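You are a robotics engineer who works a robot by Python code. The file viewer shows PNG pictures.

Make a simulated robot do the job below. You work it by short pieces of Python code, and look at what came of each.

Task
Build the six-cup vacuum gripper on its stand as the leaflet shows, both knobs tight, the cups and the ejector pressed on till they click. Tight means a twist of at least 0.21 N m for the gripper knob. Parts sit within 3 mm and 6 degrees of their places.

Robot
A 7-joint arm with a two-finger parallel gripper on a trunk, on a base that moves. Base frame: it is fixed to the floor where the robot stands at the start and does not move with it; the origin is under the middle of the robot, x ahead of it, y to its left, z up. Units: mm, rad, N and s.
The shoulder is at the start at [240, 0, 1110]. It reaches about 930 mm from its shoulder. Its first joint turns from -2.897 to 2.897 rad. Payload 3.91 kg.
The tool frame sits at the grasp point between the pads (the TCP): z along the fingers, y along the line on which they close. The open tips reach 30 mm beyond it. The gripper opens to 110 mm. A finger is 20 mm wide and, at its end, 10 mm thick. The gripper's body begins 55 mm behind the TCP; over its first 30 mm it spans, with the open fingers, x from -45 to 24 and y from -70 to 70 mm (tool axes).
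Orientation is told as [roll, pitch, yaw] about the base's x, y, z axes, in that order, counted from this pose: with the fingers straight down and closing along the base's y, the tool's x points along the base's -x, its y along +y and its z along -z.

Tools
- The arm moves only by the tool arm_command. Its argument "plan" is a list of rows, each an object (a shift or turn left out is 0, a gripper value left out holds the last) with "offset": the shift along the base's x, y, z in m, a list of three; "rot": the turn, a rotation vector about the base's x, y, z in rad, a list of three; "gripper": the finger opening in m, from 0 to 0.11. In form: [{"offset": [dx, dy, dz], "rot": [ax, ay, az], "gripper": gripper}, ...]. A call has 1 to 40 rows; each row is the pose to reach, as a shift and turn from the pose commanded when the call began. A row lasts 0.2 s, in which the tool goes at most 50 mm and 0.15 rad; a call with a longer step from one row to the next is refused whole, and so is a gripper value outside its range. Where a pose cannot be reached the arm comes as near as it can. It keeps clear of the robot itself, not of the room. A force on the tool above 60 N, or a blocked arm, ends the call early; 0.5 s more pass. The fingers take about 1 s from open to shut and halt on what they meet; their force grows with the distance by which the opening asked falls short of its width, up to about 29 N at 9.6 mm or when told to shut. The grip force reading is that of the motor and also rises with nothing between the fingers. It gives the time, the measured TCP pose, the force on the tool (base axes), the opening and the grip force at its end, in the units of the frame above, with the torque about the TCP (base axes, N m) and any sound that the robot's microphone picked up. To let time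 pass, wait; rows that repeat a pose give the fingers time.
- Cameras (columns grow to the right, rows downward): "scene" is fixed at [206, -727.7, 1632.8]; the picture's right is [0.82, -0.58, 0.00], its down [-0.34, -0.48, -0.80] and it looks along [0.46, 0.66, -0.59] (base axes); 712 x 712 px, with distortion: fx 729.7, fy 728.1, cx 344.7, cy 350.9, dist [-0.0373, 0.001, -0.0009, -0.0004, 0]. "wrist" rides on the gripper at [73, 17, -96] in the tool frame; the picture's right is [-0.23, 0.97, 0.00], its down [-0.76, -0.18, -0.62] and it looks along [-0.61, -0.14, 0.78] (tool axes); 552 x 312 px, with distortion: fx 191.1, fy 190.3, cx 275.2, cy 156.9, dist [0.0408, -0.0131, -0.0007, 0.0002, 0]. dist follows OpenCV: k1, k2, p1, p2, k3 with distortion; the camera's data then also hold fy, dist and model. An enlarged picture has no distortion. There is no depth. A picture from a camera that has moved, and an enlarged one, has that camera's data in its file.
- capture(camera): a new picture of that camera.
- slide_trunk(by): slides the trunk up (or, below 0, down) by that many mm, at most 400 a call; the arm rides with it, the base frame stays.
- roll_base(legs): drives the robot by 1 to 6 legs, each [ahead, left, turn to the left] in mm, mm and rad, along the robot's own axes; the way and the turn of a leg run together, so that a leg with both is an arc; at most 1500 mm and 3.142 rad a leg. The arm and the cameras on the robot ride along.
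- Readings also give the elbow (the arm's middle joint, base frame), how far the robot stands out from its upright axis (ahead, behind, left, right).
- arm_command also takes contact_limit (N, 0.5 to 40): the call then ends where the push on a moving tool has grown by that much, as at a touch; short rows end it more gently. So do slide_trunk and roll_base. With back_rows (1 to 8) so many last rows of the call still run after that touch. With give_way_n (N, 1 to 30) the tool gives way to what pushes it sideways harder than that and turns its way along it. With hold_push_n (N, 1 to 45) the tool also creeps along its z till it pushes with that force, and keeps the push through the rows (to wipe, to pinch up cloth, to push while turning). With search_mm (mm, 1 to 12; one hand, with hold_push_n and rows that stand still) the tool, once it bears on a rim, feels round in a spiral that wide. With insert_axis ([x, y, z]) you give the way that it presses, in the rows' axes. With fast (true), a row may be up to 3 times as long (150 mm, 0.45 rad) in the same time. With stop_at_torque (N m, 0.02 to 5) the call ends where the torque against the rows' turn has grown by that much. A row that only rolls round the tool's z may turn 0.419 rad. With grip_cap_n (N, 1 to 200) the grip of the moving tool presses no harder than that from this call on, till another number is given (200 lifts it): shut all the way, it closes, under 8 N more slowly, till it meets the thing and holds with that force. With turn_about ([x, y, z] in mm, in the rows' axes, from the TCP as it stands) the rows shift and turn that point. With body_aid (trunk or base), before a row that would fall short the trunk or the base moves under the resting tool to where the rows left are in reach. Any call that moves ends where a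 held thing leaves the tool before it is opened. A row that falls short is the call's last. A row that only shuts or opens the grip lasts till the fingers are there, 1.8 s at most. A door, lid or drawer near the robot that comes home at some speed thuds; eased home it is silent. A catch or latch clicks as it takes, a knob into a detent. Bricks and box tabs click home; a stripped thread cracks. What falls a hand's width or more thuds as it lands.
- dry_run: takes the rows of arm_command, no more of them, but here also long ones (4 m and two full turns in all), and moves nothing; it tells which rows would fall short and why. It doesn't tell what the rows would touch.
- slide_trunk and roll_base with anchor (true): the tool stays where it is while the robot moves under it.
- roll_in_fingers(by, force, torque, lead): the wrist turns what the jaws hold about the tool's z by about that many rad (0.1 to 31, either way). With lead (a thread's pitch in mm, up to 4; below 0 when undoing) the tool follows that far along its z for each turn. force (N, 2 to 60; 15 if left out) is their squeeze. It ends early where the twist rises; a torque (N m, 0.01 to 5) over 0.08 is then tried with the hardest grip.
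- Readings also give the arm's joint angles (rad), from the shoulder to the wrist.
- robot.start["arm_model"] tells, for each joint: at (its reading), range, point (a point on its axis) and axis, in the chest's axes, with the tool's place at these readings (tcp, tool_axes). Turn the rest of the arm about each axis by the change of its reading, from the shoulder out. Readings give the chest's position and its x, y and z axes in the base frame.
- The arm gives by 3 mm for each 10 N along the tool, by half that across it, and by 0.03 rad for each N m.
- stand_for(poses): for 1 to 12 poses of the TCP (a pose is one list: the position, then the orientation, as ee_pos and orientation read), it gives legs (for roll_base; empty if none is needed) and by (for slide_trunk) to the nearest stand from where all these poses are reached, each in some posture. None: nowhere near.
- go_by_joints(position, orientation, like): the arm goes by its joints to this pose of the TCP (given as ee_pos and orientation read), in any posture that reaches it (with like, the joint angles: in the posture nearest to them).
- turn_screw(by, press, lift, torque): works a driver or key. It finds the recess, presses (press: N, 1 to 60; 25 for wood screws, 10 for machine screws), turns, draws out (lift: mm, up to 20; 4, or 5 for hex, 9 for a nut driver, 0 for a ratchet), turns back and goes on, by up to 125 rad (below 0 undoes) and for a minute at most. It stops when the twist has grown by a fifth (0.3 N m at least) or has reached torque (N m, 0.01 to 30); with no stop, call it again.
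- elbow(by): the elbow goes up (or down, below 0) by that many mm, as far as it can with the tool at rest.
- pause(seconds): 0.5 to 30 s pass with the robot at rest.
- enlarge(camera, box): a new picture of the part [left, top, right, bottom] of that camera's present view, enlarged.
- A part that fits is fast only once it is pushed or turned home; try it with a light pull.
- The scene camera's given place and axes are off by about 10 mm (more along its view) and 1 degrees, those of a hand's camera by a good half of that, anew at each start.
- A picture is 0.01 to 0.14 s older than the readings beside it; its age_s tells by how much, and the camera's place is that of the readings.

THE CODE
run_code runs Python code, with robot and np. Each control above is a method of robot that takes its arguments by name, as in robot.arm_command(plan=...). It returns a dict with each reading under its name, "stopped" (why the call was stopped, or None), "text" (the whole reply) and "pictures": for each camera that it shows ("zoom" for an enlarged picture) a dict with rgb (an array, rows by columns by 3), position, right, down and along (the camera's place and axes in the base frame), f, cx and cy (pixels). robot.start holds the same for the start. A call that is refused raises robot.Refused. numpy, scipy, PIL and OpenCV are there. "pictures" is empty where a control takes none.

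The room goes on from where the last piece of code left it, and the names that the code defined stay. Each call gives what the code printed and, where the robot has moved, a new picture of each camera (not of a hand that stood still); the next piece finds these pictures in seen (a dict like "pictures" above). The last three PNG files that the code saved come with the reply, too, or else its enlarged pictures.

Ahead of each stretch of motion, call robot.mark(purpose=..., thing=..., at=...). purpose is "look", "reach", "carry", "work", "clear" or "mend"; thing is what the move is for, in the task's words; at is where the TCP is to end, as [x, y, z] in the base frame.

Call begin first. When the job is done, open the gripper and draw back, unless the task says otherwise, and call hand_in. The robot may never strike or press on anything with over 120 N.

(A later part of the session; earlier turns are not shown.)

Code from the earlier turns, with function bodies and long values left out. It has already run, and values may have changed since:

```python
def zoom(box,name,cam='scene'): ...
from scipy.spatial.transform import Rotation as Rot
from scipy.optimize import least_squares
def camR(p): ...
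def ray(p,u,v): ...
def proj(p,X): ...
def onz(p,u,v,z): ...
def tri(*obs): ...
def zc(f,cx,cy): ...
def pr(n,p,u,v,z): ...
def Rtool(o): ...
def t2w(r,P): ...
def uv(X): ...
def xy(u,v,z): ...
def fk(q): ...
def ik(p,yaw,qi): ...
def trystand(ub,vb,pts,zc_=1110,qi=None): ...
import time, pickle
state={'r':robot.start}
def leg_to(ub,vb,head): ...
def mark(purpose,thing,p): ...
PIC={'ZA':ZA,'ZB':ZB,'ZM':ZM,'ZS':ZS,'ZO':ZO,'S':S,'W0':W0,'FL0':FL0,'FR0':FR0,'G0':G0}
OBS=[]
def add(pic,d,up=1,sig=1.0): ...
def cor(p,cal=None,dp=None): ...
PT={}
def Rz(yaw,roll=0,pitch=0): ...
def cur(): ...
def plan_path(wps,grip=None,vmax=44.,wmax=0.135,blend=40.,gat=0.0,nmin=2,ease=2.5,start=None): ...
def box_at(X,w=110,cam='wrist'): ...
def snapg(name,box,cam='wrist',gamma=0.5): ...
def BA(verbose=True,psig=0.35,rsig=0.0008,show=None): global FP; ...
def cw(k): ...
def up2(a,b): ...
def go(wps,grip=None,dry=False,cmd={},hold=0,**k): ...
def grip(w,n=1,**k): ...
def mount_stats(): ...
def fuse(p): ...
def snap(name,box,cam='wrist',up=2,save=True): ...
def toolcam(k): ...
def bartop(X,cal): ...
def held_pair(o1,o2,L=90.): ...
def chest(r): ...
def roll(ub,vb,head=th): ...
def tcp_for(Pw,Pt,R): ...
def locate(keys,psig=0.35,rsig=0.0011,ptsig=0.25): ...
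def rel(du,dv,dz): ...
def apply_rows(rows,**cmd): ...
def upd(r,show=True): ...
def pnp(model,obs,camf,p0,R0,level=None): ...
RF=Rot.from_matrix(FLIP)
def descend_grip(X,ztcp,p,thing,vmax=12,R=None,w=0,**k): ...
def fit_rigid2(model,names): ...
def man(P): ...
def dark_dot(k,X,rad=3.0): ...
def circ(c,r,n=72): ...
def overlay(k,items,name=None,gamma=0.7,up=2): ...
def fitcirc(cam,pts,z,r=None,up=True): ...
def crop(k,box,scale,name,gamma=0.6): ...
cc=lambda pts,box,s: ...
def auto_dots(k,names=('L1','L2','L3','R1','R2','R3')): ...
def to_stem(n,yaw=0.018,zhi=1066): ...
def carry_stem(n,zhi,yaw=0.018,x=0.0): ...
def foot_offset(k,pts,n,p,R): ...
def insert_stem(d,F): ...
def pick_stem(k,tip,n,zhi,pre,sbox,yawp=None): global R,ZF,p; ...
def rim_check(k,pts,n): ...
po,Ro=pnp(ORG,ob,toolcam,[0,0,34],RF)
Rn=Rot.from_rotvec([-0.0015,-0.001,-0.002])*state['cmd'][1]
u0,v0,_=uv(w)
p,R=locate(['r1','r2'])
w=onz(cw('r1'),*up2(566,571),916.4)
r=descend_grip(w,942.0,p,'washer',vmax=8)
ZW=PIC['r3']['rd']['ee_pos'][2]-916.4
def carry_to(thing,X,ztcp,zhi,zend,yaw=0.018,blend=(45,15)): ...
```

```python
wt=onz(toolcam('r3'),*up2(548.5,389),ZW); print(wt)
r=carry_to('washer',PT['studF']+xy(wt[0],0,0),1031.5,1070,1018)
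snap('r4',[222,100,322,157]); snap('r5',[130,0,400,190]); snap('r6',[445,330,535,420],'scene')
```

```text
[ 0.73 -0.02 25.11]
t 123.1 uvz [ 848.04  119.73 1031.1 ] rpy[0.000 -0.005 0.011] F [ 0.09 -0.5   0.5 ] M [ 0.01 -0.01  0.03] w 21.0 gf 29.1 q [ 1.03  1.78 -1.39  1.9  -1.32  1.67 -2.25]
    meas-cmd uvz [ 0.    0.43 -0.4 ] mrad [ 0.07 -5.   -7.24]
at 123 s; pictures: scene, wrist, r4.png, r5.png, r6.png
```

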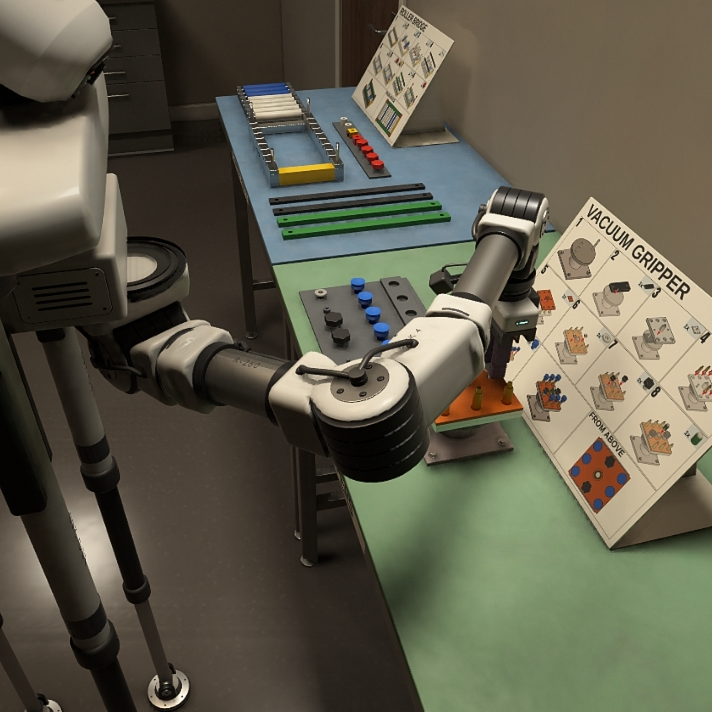

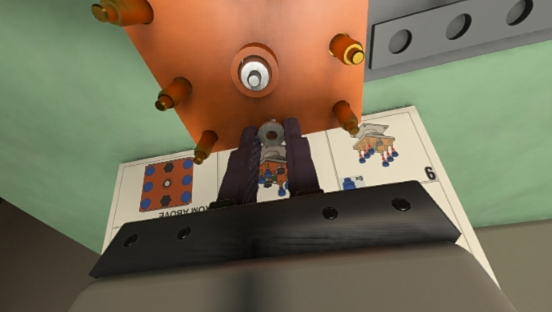

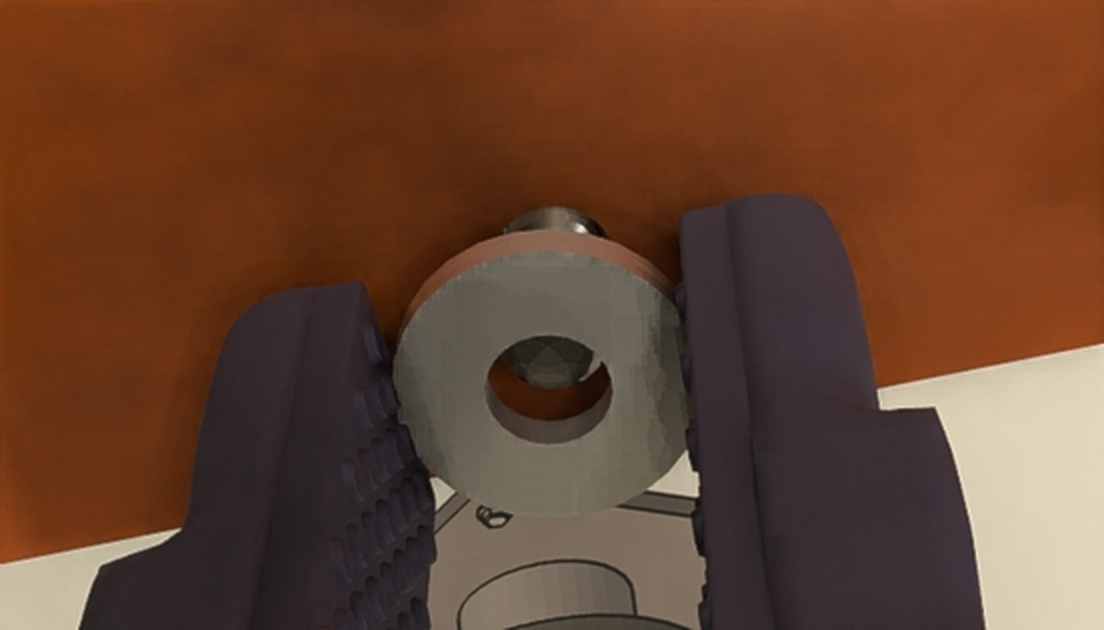

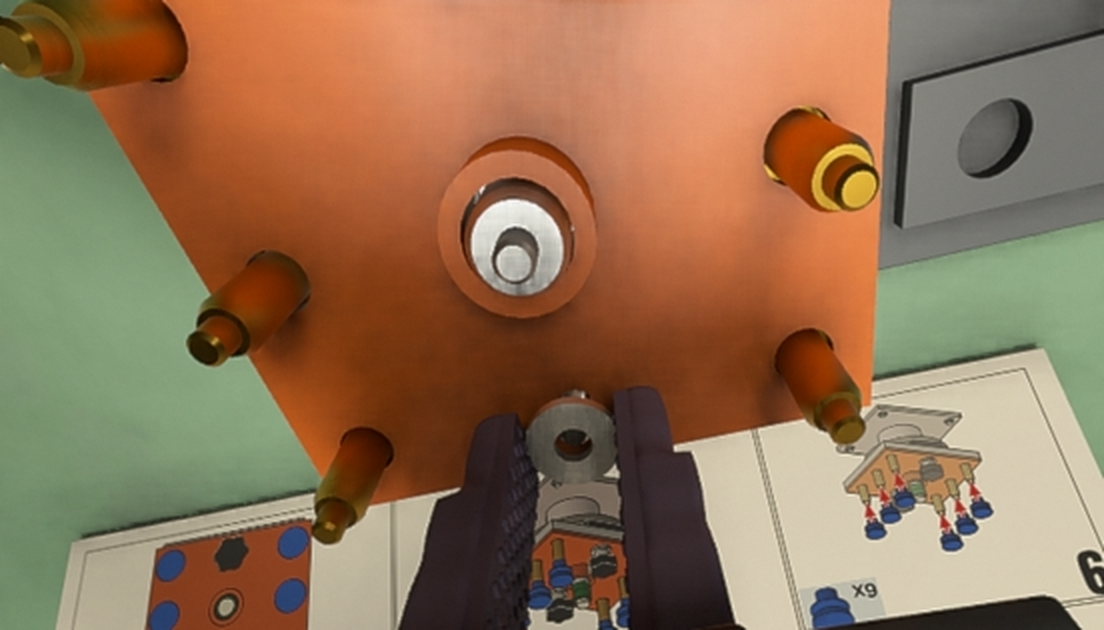

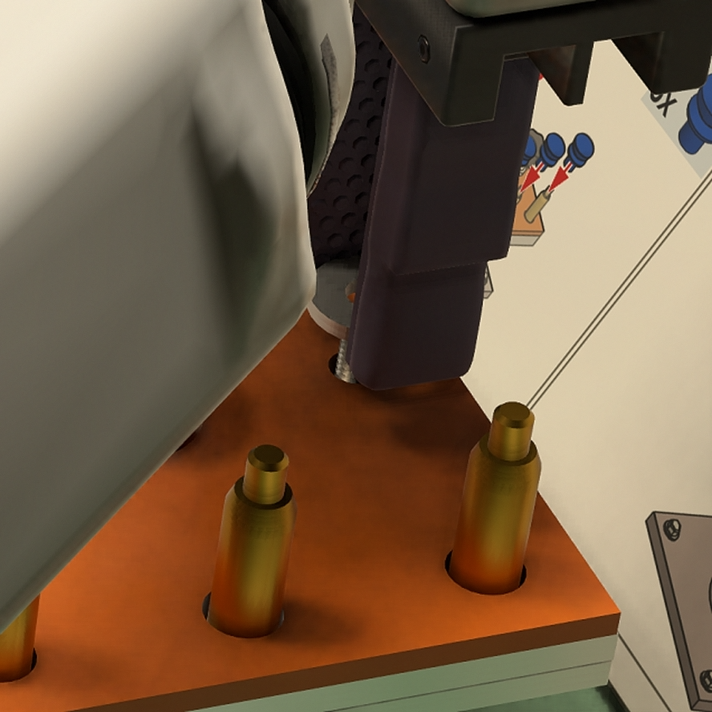

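```python
add('r5',dict(ptip=(513,263),tL2=(859,188),tL3=(849,431),tR2=(204,349),tR3=(327,533),rk6=(995,138)),2,1.0)
p,R=locate(['r5']); Rt=R*RF
wt=onz(toolcam('r4'),*up2(548.5,389.5),ZW); W=p+Rt.apply(wt+[0,0,3]); d=uv(PT['studF'])-uv(W); print('need (map)',d)
sc=fitcirc(cw('r4'),[(549,389),(515,372),(588,376),(598,362)],999,4)[0]; d2=uv([sc[0],sc[1],0])-uv(W); print('need (direct)',d2[:2])
dd=(d+d2)/2; h=W[2]-1000
rows=[(dd[0],dd[1],0),(dd[0],dd[1],-h*0.6)]+[(dd[0],dd[1],z) for z in np.linspace(-h-1,-h-11.5,5)]
r=apply_rows([{'offset':list(map(float,xy(*x)/1000))} for x in rows],contact_limit=2.5)
print('washer bottom',r['ee_pos'][2]-ZW-3)
snap('r7',[222,100,322,157])
```

```text
located [ 848.57  119.24 1030.62] mrad [-0.66 -4.87 12.58] d [ 0.56 -0.08 -0.26] cost 6.8
need (map) [-0.72  0.11 -2.54]
need (direct) [6.33 0.13]
t 124.5 uvz [ 850.49  120.04 1029.3 ] rpy[0.000 -0.005 0.011] F [ 0.83 -0.21 -0.1 ] M [-0.01  0.02  0.03] w 21.0 gf 28.9 q [ 1.03  1.78 -1.4   1.9  -1.32  1.67 -2.25]
    stopped in row 4: the force on the tool changed by as much as was asked; the commanded pose now lies on the row's line, as far along as the tool got
    cmd on line; meas-cmd [-0.35  0.47  0.  ]
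washer bottom 1001.1938511409502
at 125 s; pictures: scene, wrist, r7.png
```

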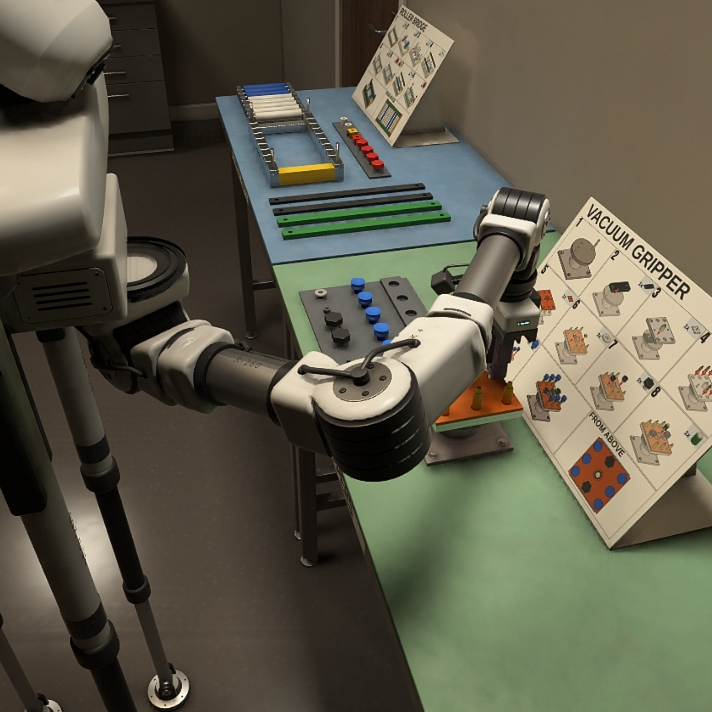

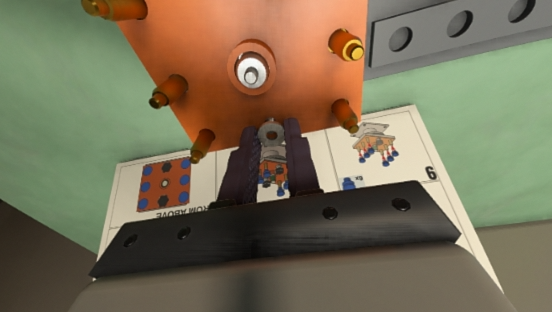

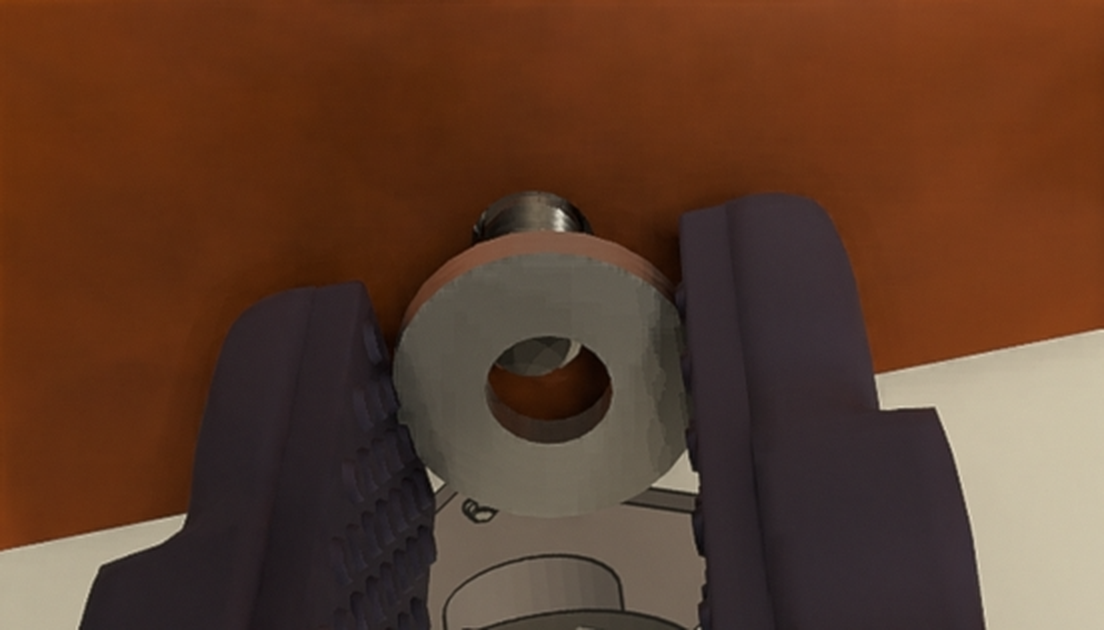

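```python
def fitcirc2(cam,pts,z,r,c0):
    P=np.array([onz(cam,*up2(*q),z)[:2] for q in pts]); s=least_squares(lambda x:np.linalg.norm(P-x,axis=1)-r,np.array(c0[:2],float)); return s.x,np.abs(s.fun).max()
print('before',uv([*fitcirc2(cw('r4'),[(549,389),(515,372),(588,376),(598,362)],999,4,PT['studF'])[0],0])-uv(W))
snap('r8',[130,0,400,190])
```

```text
before [   -0.03     0.18 -1002.51]
at 125 s; pictures: r8.png
```

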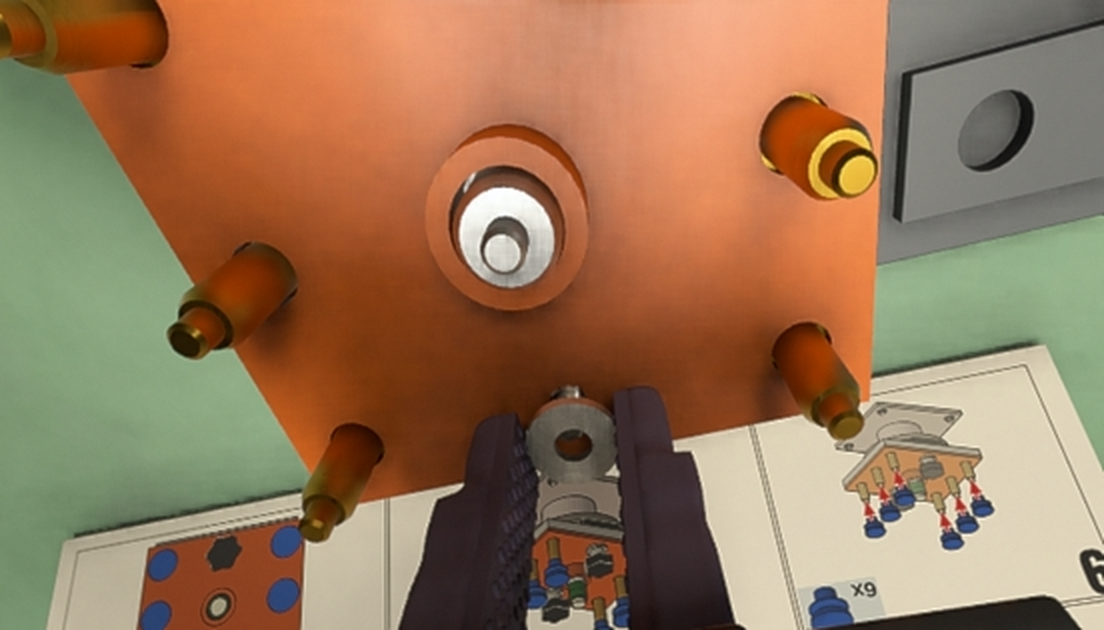

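```python
add('r8',dict(ptip=(501,253),tL2=(856,174),tL3=(847,425),tR2=(185,340),tR3=(314,529),rk6=(995,130)),2,1.0)
p,R=locate(['r8']); Rt=R*RF
wt=onz(toolcam('r7'),*up2(548.5,389.5),ZW); W=p+Rt.apply(wt+[0,0,3]); d=uv(PT['studF'])-uv(W); print('need (map)',d)
sc=fitcirc2(cw('r7'),[(532,376),(500,366),(565,366),(583,345)],999,4,PT['studF'])[0]; d2=uv([sc[0],sc[1],0])-uv(W); print('need (direct)',d2[:2])
assert np.linalg.norm((d-d2)[:2])<1.3
dd=(d+d2)/2
mark('mend','washer',rel(dd[0],dd[1],-10))
rows=[(dd[0]*0.4,dd[1]*0.4,1.2),(dd[0],dd[1],1.2),(dd[0],dd[1],0)]+[(dd[0],dd[1],z) for z in np.linspace(-2,-12.3,5)]
r=apply_rows([{'offset':list(map(float,xy(*x)/1000))} for x in rows],contact_limit=2.5)
print('washer bottom',r['ee_pos'][2]-ZW-3)
snap('r9',[222,100,322,157])
```

```text
located [ 851.26  120.37 1028.84] mrad [-0.01 -4.42 12.1 ] d [ 0.27 -0.08 -0.16] cost 7.2
need (map) [-3.39 -1.04 -0.76]
need (direct) [-2.42 -0.76]
t 126.9 uvz [ 849.51  118.69 1018.3 ] rpy[0.000 -0.005 0.011] F [-0.45  0.04  1.1 ] M [0.   0.   0.02] w 21.0 gf 28.9 q [ 1.03  1.76 -1.41  1.91 -1.34  1.66 -2.25]
    stopped in row 8: the force on the tool changed by as much as was asked; the commanded pose now lies on the row's line, as far along as the tool got
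    cmd on line; meas-cmd [1.58 0.03 0.  ]
washer bottom 990.1938511409502
at 127 s; pictures: scene, wrist, r9.png
```

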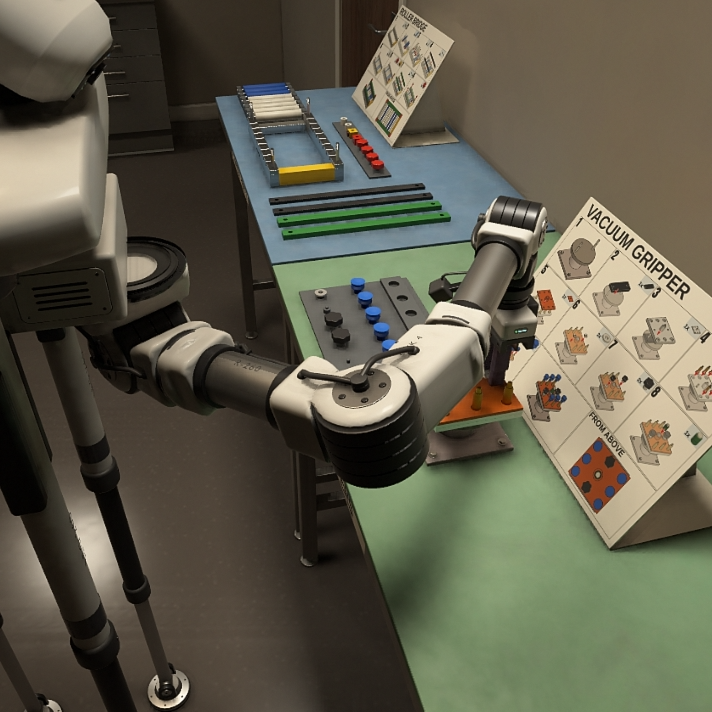

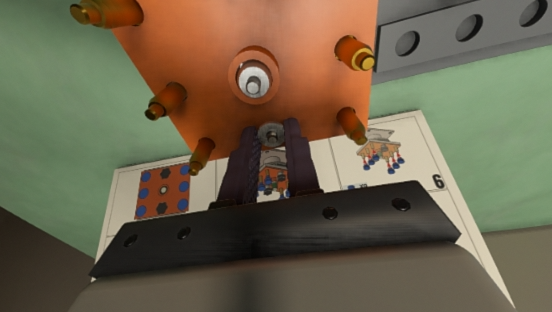

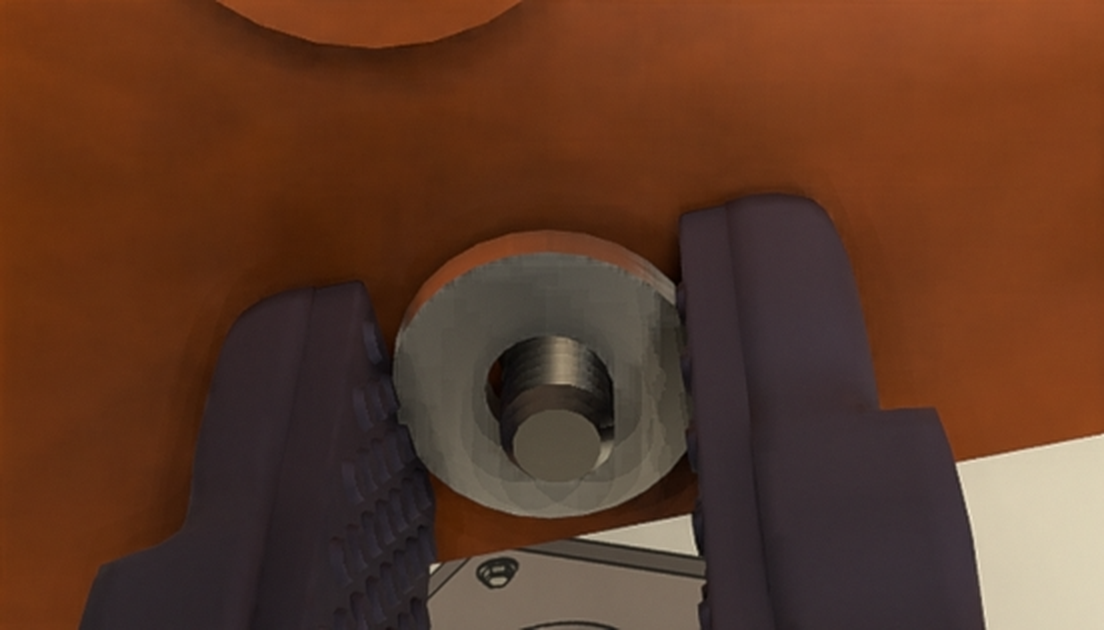

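```python
add('r9',dict(studF=(557,445)),2,1.5); snap('r10',[130,0,400,190])
mark('clear','washer',rel(0,0,45)); r=grip(33)
w=PT['w1']; u0,v0,_=uv(w); mark('reach','washer',[w[0],w[1],942])
r=go([(rel(0,0,52),None),(xy(u0+8,v0-25,1060),Rz(0.018)),(xy(u0,v0,990),Rz(0.018)),(xy(u0,v0,962),Rz(0.018))],blend=[8,50,12],vmax=44)
snap('s1',[222,100,322,157]); snap('s2',[395,320,530,455],'scene')
```

```text
t 127.6 uvz [ 849.48  118.79 1018.3 ] rpy[0.000 -0.005 0.011] F [0.41 0.59 0.5 ] M [-0.01 -0.01  0.01] w 32.7 gf 0.1 q [ 1.03  1.76 -1.41  1.91 -1.34  1.66 -2.25]
    mean force: [0.09, -0.06, 0.29]
    meas-cmd uvz [1.54 0.12 0.  ] mrad [ 0.05 -3.25 -4.71]
t 131.0 uvz [681.17 498.17 963.5 ] rpy[0.000 -0.004 0.011] F [-0.07  0.19  0.6 ] M [-0.01 -0.03 -0.02] w 32.7 gf 0.0 q [ 0.1   1.84 -1.61  1.95 -1.33  1.45 -1.33]
    meas-cmd uvz [-0.62  0.5   1.5 ] mrad [ 0.06 -4.   -7.24]
at 131 s; pictures: scene, wrist, r10.png, s1.png, s2.png
```

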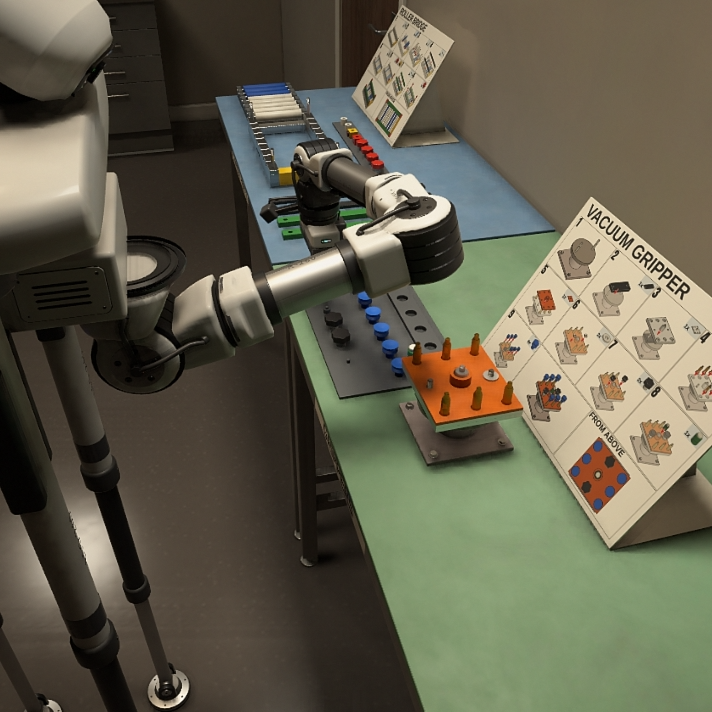

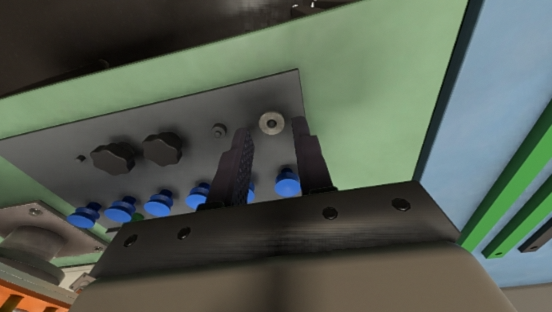

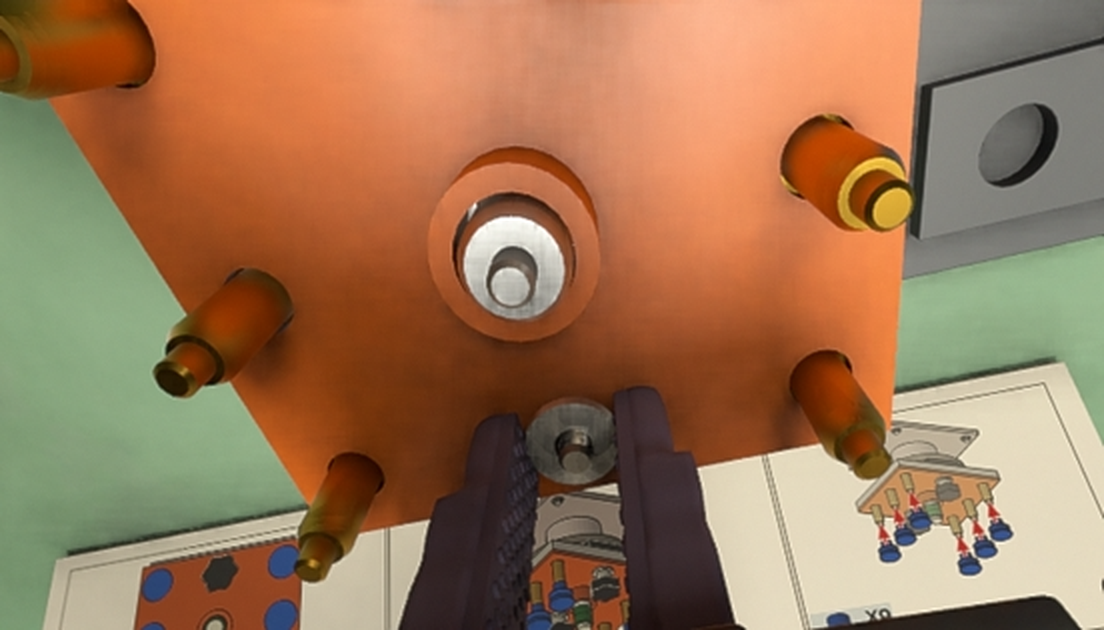

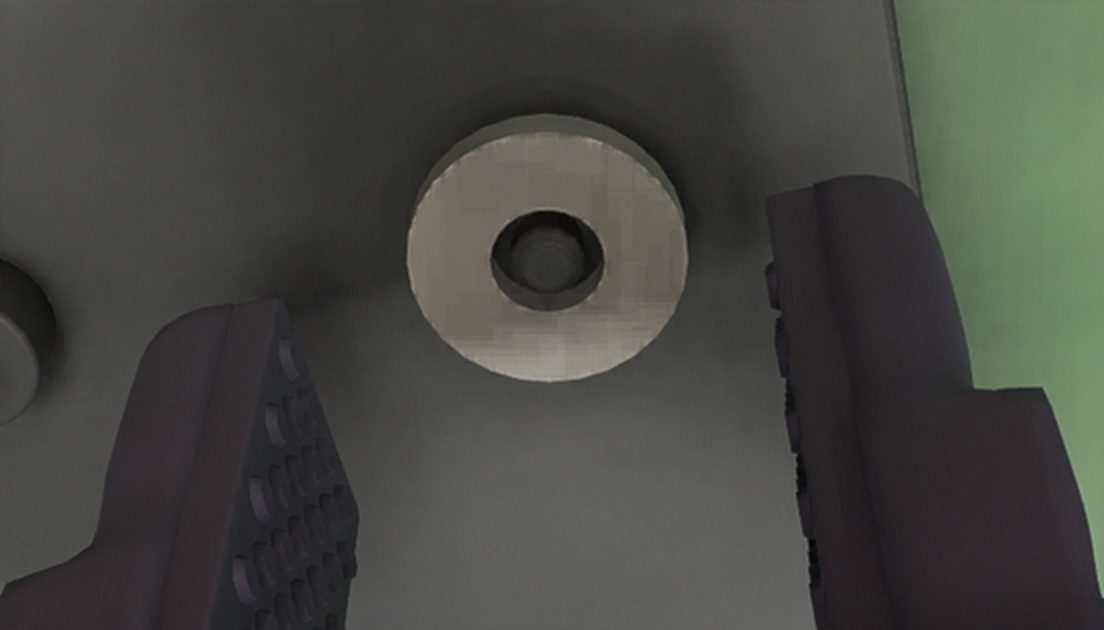

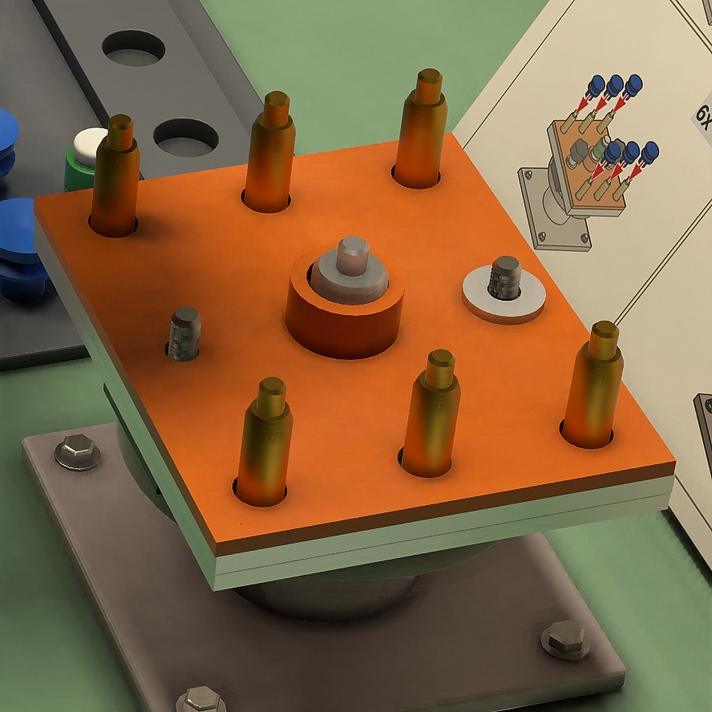

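```python
add('r10',dict(ptip=(509,286),tL2=(892,209),tL3=(872,465),tR2=(173,380),tR3=(310,569),rk6=(1018,145)),2,1.0)
add('s2',dict(tL1=(120.5,120),tL2=(277,97),tL3=(429.5,74),tR1=(273,384),tR2=(441,356),tR3=(605,327),ptip=(353,245),studN=(186,314),studF=(508,263),boltFL=(77,444),boltBR=(567,630),rk6=(186,137)))
add('s1',dict(w1=(548,260)),2,2)
OBS[:]=[o for o in OBS if not (o[0] in('q2','q3')) and not (o[1][0]=='q') and not (o[1][0]=='c' and o[0] in ('i2','i3','k2','b3'))]
t0=time.time(); BA(False,psig=0.45,rsig=0.0011,show=['studN','studF','ptip','tL1','tL2','tL3','tR1','tR2','tR3','w1','w2','ej','c1','c2','c3','c4','c5','c6']); print(time.time()-t0)
```

```text
cost 354.7 wrist [ 1.65 -1.32 -7.34] [-0.2   0.46 -0.14] sd [0.19 0.29 0.6 ] [0.06 0.04 0.05] FP [ 9.61  0.95 29.73]
scene [ 5.66  0.86 -0.02] [-0.7  -0.32 -0.73] sd [1.23 1.41 1.14]
W0 rms 0.64 [('trFL', [0.8, 1.9])]
ZS rms 1.12 [('rk6', [-1.9, -1.7])]
g1 rms 0.82 [('boltFL', [0.2, 2.3])]
s2 rms 23.08 [('rk6', [53.9, 93.8])]
c1 [752.08 499.09 929.23] [0.54 0.57 0.72]
c2 [753.14 449.3  929.18] [0.52 0.55 0.7 ]
c3 [754.12 399.19 929.64] [0.5  0.49 0.68]
c4 [755.04 349.46 929.23] [0.48 0.47 0.67]
c5 [756.17 299.48 929.43] [0.42 0.4  0.63]
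c6 [757.12 249.62 929.02] [0.4  0.37 0.63]
ej [790.24 283.69 929.58] [0.41 0.33 0.63]
ptip [ 802.58  118.43 1014.33] [0.35 0.29 0.64]
studF [847.44 119.25 999.75] [0.34 0.28 0.6 ]
studN [757.41 117.75 999.86] [0.32 0.29 0.62]
tL1 [ 756.14  174.62 1022.02] [0.59 0.53 0.92]
tL2 [ 800.79  175.01 1022.22] [0.45 0.34 0.77]
tL3 [ 844.69  175.13 1022.85] [0.58 0.36 0.77]
tR1 [ 758.69   61.11 1022.78] [0.42 0.42 0.69]
tR2 [ 803.     61.99 1022.84] [0.36 0.36 0.64]
tR3 [ 847.35   63.55 1022.63] [0.4  0.37 0.65]
w1 [682.11 497.83 916.04] [0.45 0.37 0.68]
w2 [682.97 447.77 916.2 ] [0.43 0.37 0.63]
34.93320870399475
at 131 s; pictures: none, as the robot has not moved
```

```python
OBS[:]=[o for o in OBS if not (o[0]=='s2' and o[1]=='rk6')]
p,R=locate(['s1']); w=PT['w1']
r=descend_grip(w,942.0,p,'washer',vmax=8)
snap('s3',[222,100,322,157]); ZW=(2*PIC['s3']['rd']['ee_pos'][2]+state['cmd'][0][2])/3-916.3; print('washer top in tool',ZW)
if 19<r['grip_width']<23:
    r=carry_to('washer',PT['studN']+xy(0.3,0,0),1000+3+ZW+2.5,1070,1018)
    snap('s4',[222,100,322,157]); snap('s5',[130,30,400,220])
```

```text
located [681.35 498.43 962.53] mrad [-0.37 -2.38 11.48] d [-0.09  0.06 -0.06] cost 0.1
t 132.4 uvz [683.08 497.41 941.3 ] rpy[0.000 -0.005 0.011] F [-0.63 -0.03 -0.2 ] M [-0.02 -0.04 -0.01] w 32.7 gf 0.2 q [ 0.1   1.81 -1.64  1.95 -1.38  1.42 -1.32]
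    meas-cmd uvz [ 0.74  0.17 -0.7 ] mrad [ 0.05 -3.6  -4.71]
t 133.1 uvz [683.08 497.41 941.2 ] rpy[0.000 -0.004 0.022] F [-0.25 -0.74  0.6 ] M [0.01 0.   0.01] w 20.8 gf 29.0 q [ 0.1   1.81 -1.64  1.95 -1.38  1.42 -1.33]
    mean force: [0.07, -0.05, 0.02]
    meas-cmd uvz [ 0.48  0.11 -0.55] mrad [ 0.03 -1.34  7.94]
washer top in tool 25.079464044010933
t 136.6 uvz [ 757.7   118.53 1032.  ] rpy[0.002 0.007 0.024] F [-0.22  0.02 -0.4 ] M [0.01 0.   0.01] w 20.8 gf 28.4 q [ 1.21  1.78 -1.31  2.2  -1.24  1.66 -2.13]
    meas-cmd uvz [-0.01  0.78  1.42] mrad [1.85 7.04 5.75]
at 137 s; pictures: scene, wrist, s3.png, s4.png, s5.png
```

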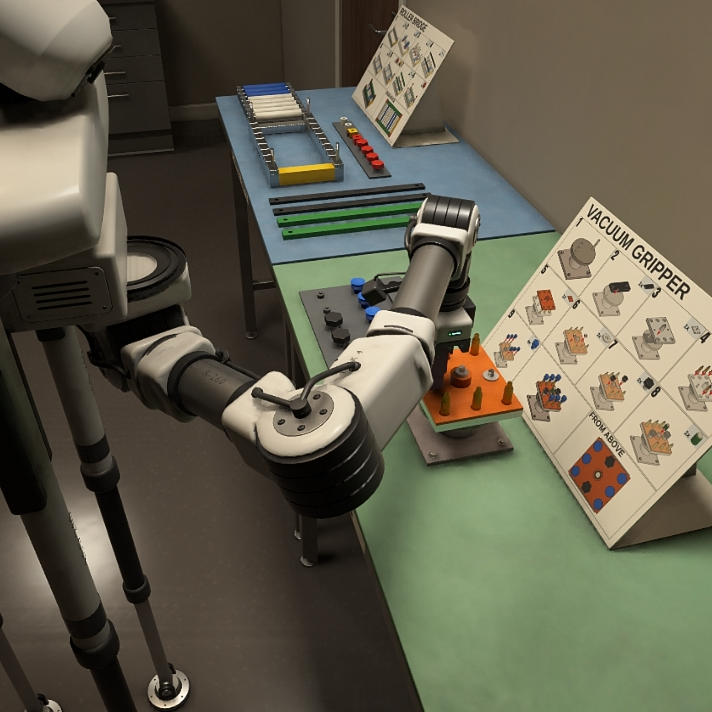

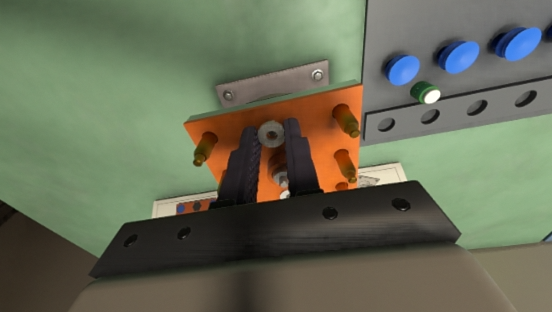

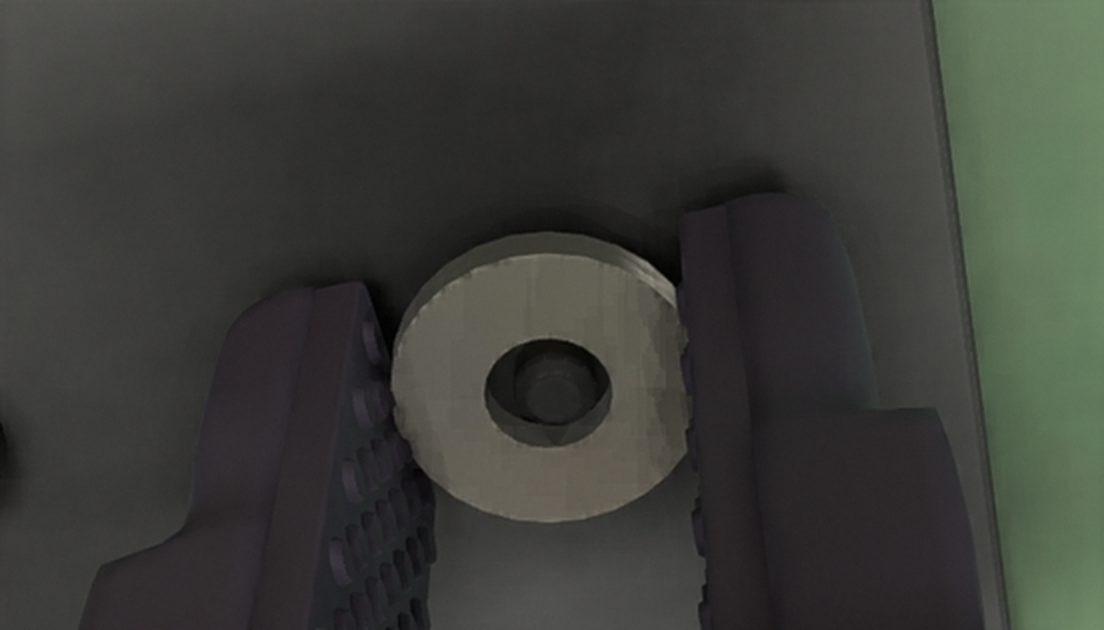

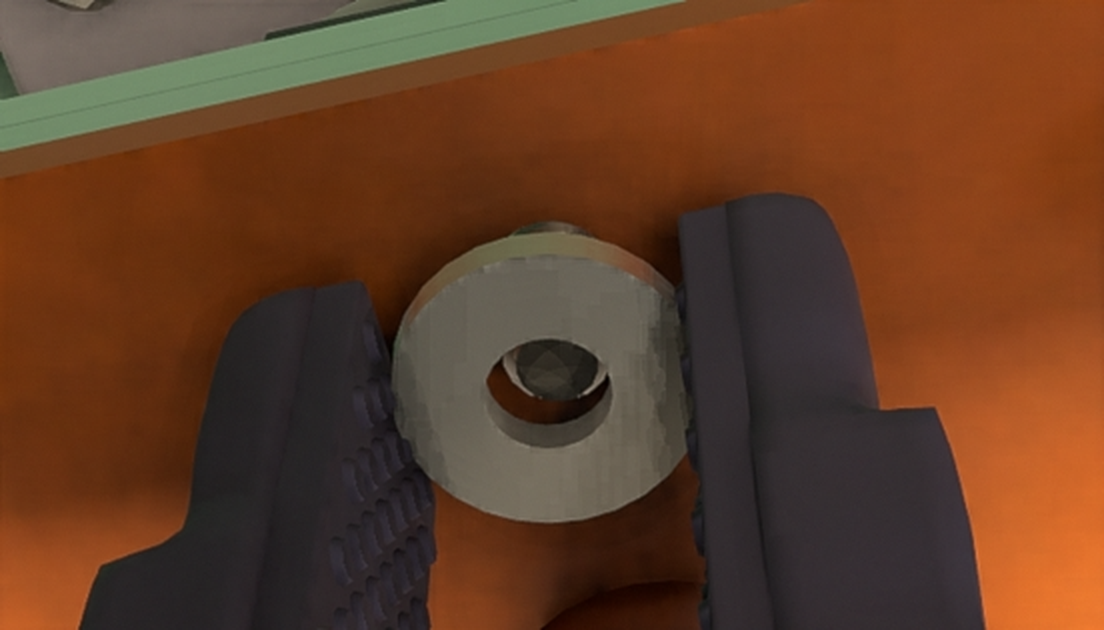

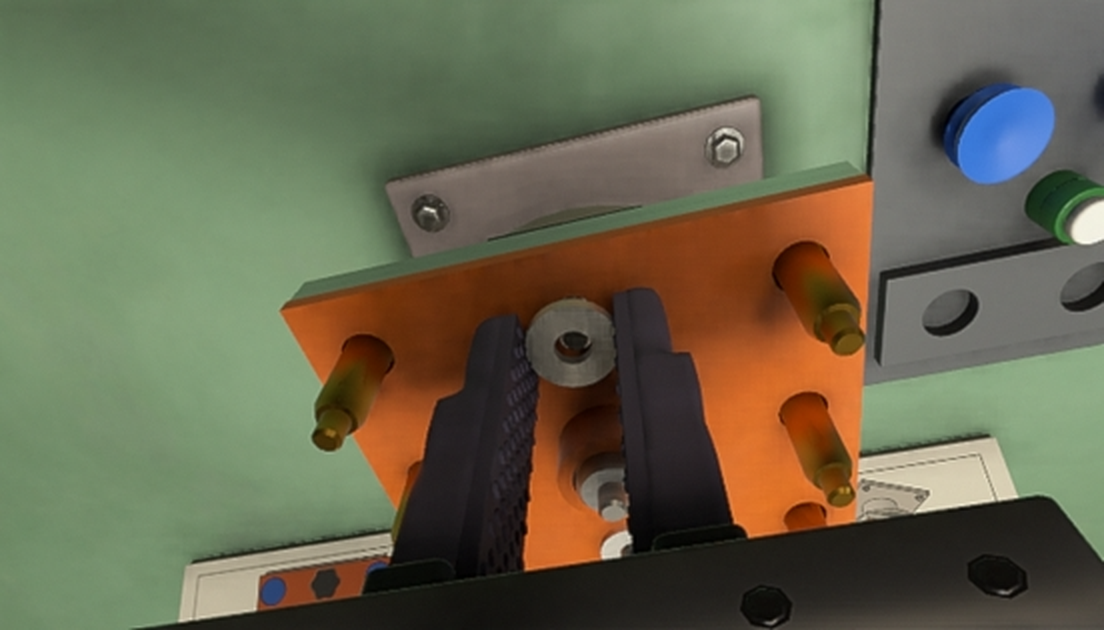

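```python
add('s5',dict(boltFR=(427,216),boltFL=(725,149),tL1=(848,342),tL2=(841,497),tR1=(326,440),rk6=(950,312)),2,1.0)
p,R=locate(['s5'],psig=0.45); Rt=R*RF
wt=onz(toolcam('s4'),*up2(548.5,393),ZW); W=p+Rt.apply(wt+[0,0,3]); d=uv(PT['studN'])-uv(W); print('need (map)',d)
sc=fitcirc2(cw('s4'),[(556,401),(520,386),(595,386),(609,365),(502,358)],998.9,4,PT['studN'])[0]; d2=uv([sc[0],sc[1],0])-uv(W); print('need (direct)',d2[:2])
assert np.linalg.norm((d-d2)[:2])<1.3
dd=(d+d2)/2; h=W[2]-1000
rows=[(dd[0],dd[1],0),(dd[0],dd[1],-h*0.6)]+[(dd[0],dd[1],z) for z in np.linspace(-h-1,-h-11.5,5)]
r=apply_rows([{'offset':list(map(float,xy(*x)/1000))} for x in rows],contact_limit=2.5)
print('washer bottom',r['ee_pos'][2]-ZW-3)
snap('s6',[222,100,322,157])
```

```text
located [ 757.66  117.98 1030.38] mrad [ 1.39  6.76 22.99] d [-0.42 -0.05 -0.69] cost 5.2
need (map) [ 0.4  -0.17 -2.44]
need (direct) [0.7  0.39]
t 138.7 uvz [ 759.29  117.76 1019.6 ] rpy[0.001 0.005 0.025] F [-0.72 -0.07  0.6 ] M [-0.02 -0.02  0.  ] w 20.8 gf 29.2 q [ 1.21  1.76 -1.34  2.21 -1.27  1.64 -2.13]
    stopped in row 7: the force on the tool changed by as much as was asked; the commanded pose now lies on the row's line, as far along as the tool got
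    cmd on line; meas-cmd [ 1.04 -0.38  0.  ]
washer bottom 991.5205359559891
at 139 s; pictures: scene, wrist, s6.png
```

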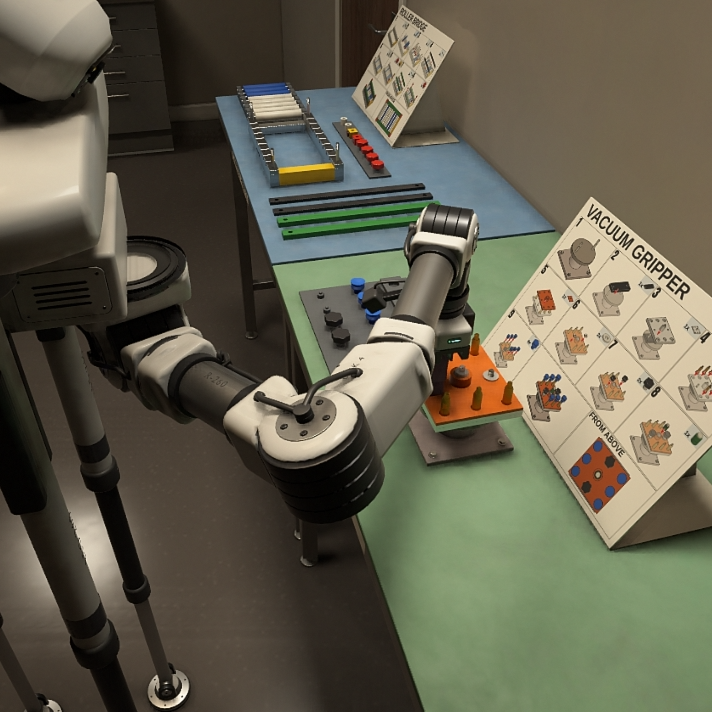

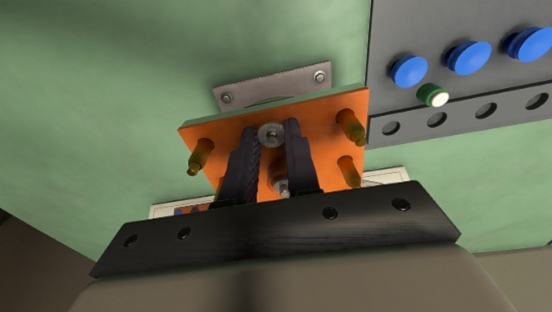

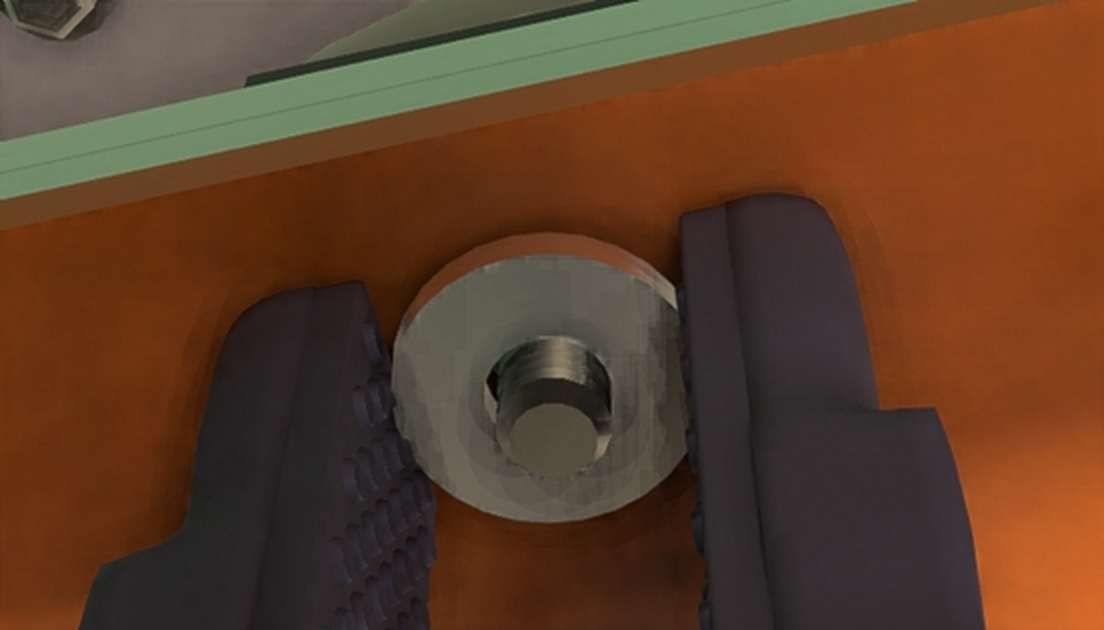

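```python
X,e=tri((cw('m2'),*up2(510,218)),(cw('l2'),*up2(663,376)),(cw('ZA'),272,404),(cw('r2'),*up2(205,562))); print('k2',uv(X),e)
X1,e=tri((cw('l2'),*up2(907,330)),(cw('ZA'),229,306),(cw('a1'),*up2(458,289))); print('k1',uv(X1),e)
zt=X[2]
for q in [(485,137),(558,143),(591,227),(535,297),(462,290),(428,215)]:
    d=uv(onz(cw('m2'),*up2(*q),zt))-uv(X); print(np.hypot(d[0],d[1]).round(1),np.degrees(np.arctan2(d[1],d[0])).round())
k2=xy(684.7,347.7,0); k1=xy(683.8,397.7,0)
items=[]
for c in (k1,k2):
    for z,rr,col in ((906.3,8,'red'),(918.3,16,'yellow'),(930.3,16,'lime')): items.append(('w',circ(c+[0,0,z],rr),col))
overlay('b3',items,gamma=0.5); overlay('ZA',items,gamma=0.5); overlay('l2',items,gamma=0.5)
```

```text
k2 [684.92 348.3  928.62] [0.91, 0.08, 0.42, 0.6]
k1 [684.26 398.23 928.18] [0.63, 0.1, 0.55]
15.8 147.0
16.0 97.0
15.4 34.0
15.4 -33.0
16.3 -90.0
16.2 -148.0
Traceback (most recent call last):
  File "code77", line 11, in <module>
    overlay('b3',items,gamma=0.5); overlay('ZA',items,gamma=0.5); overlay('l2',items,gamma=0.5)
                                   ~~~~~~~^^^^^^^^^^^^^^^^^^^^^^
  File "code41", line 6, in overlay
    im=Image.fromarray((255*(PIC[k]['rgb']/255.)**gamma).astype(np.uint8)); up=up if PIC[k]['cam']=='wrist' else 1
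                             ~~~~~~^^^^^^^
KeyError: 'rgb'
at 139 s; pictures: b3_o.png
```

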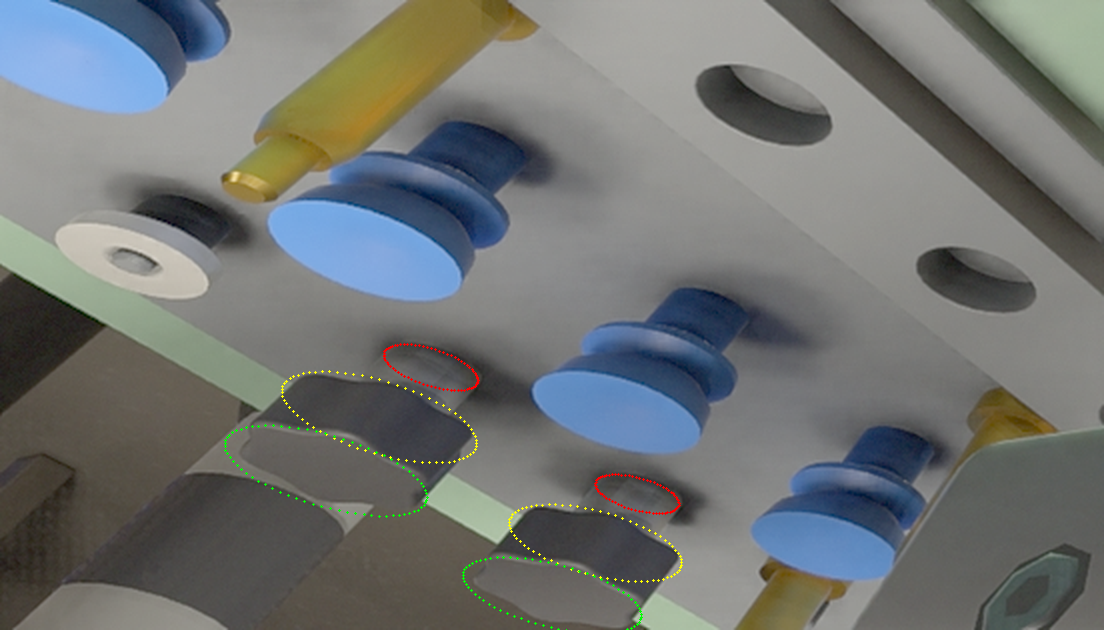

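```python
PT['k2']=xy(684.9,348.1,928.4); PT['k1']=xy(684.1,398.1,928.4)
mark('clear','washer',rel(0,0,45)); r=grip(32)
w=PT['k2']; u0,v0,_=uv(w); mark('reach','knob',[w[0],w[1],950])
r=go([(rel(0,0,52),None),(xy(u0+8,v0-25,1062),Rz(-0.5)),(xy(u0,v0,1000),Rz(-0.51)),(xy(u0,v0,968),Rz(-0.51))],grip=41,gat=0.25,blend=[8,45,12],vmax=44)
snap('t1',[222,100,322,157]); snap('t2',[200,10,400,123])
```

```text
t 139.5 uvz [ 759.2   117.72 1019.7 ] rpy[0.001 0.005 0.025] F [-0.32 -0.02 -0.7 ] M [0.04 0.01 0.03] w 31.9 gf 0.1 q [ 1.21  1.76 -1.34  2.21 -1.27  1.64 -2.13]
    mean force: [0.11, -0.03, 0.06]
    meas-cmd uvz [ 0.94 -0.41  0.1 ] mrad [0.25 2.55 4.74]
t 142.1 uvz [685.2  346.89 967.1 ] rpy[0.000 0.002 -0.506] F [-0.06 -0.13  0.3 ] M [-0.01  0.02  0.01] w 40.6 gf 0.1 q [ 0.56  1.83 -1.5   2.28 -1.33  1.45 -0.92]
    meas-cmd uvz [ 0.3  -1.21 -0.9 ] mrad [0.97 1.75 3.76]
at 142 s; pictures: scene, wrist, t1.png, t2.png
```

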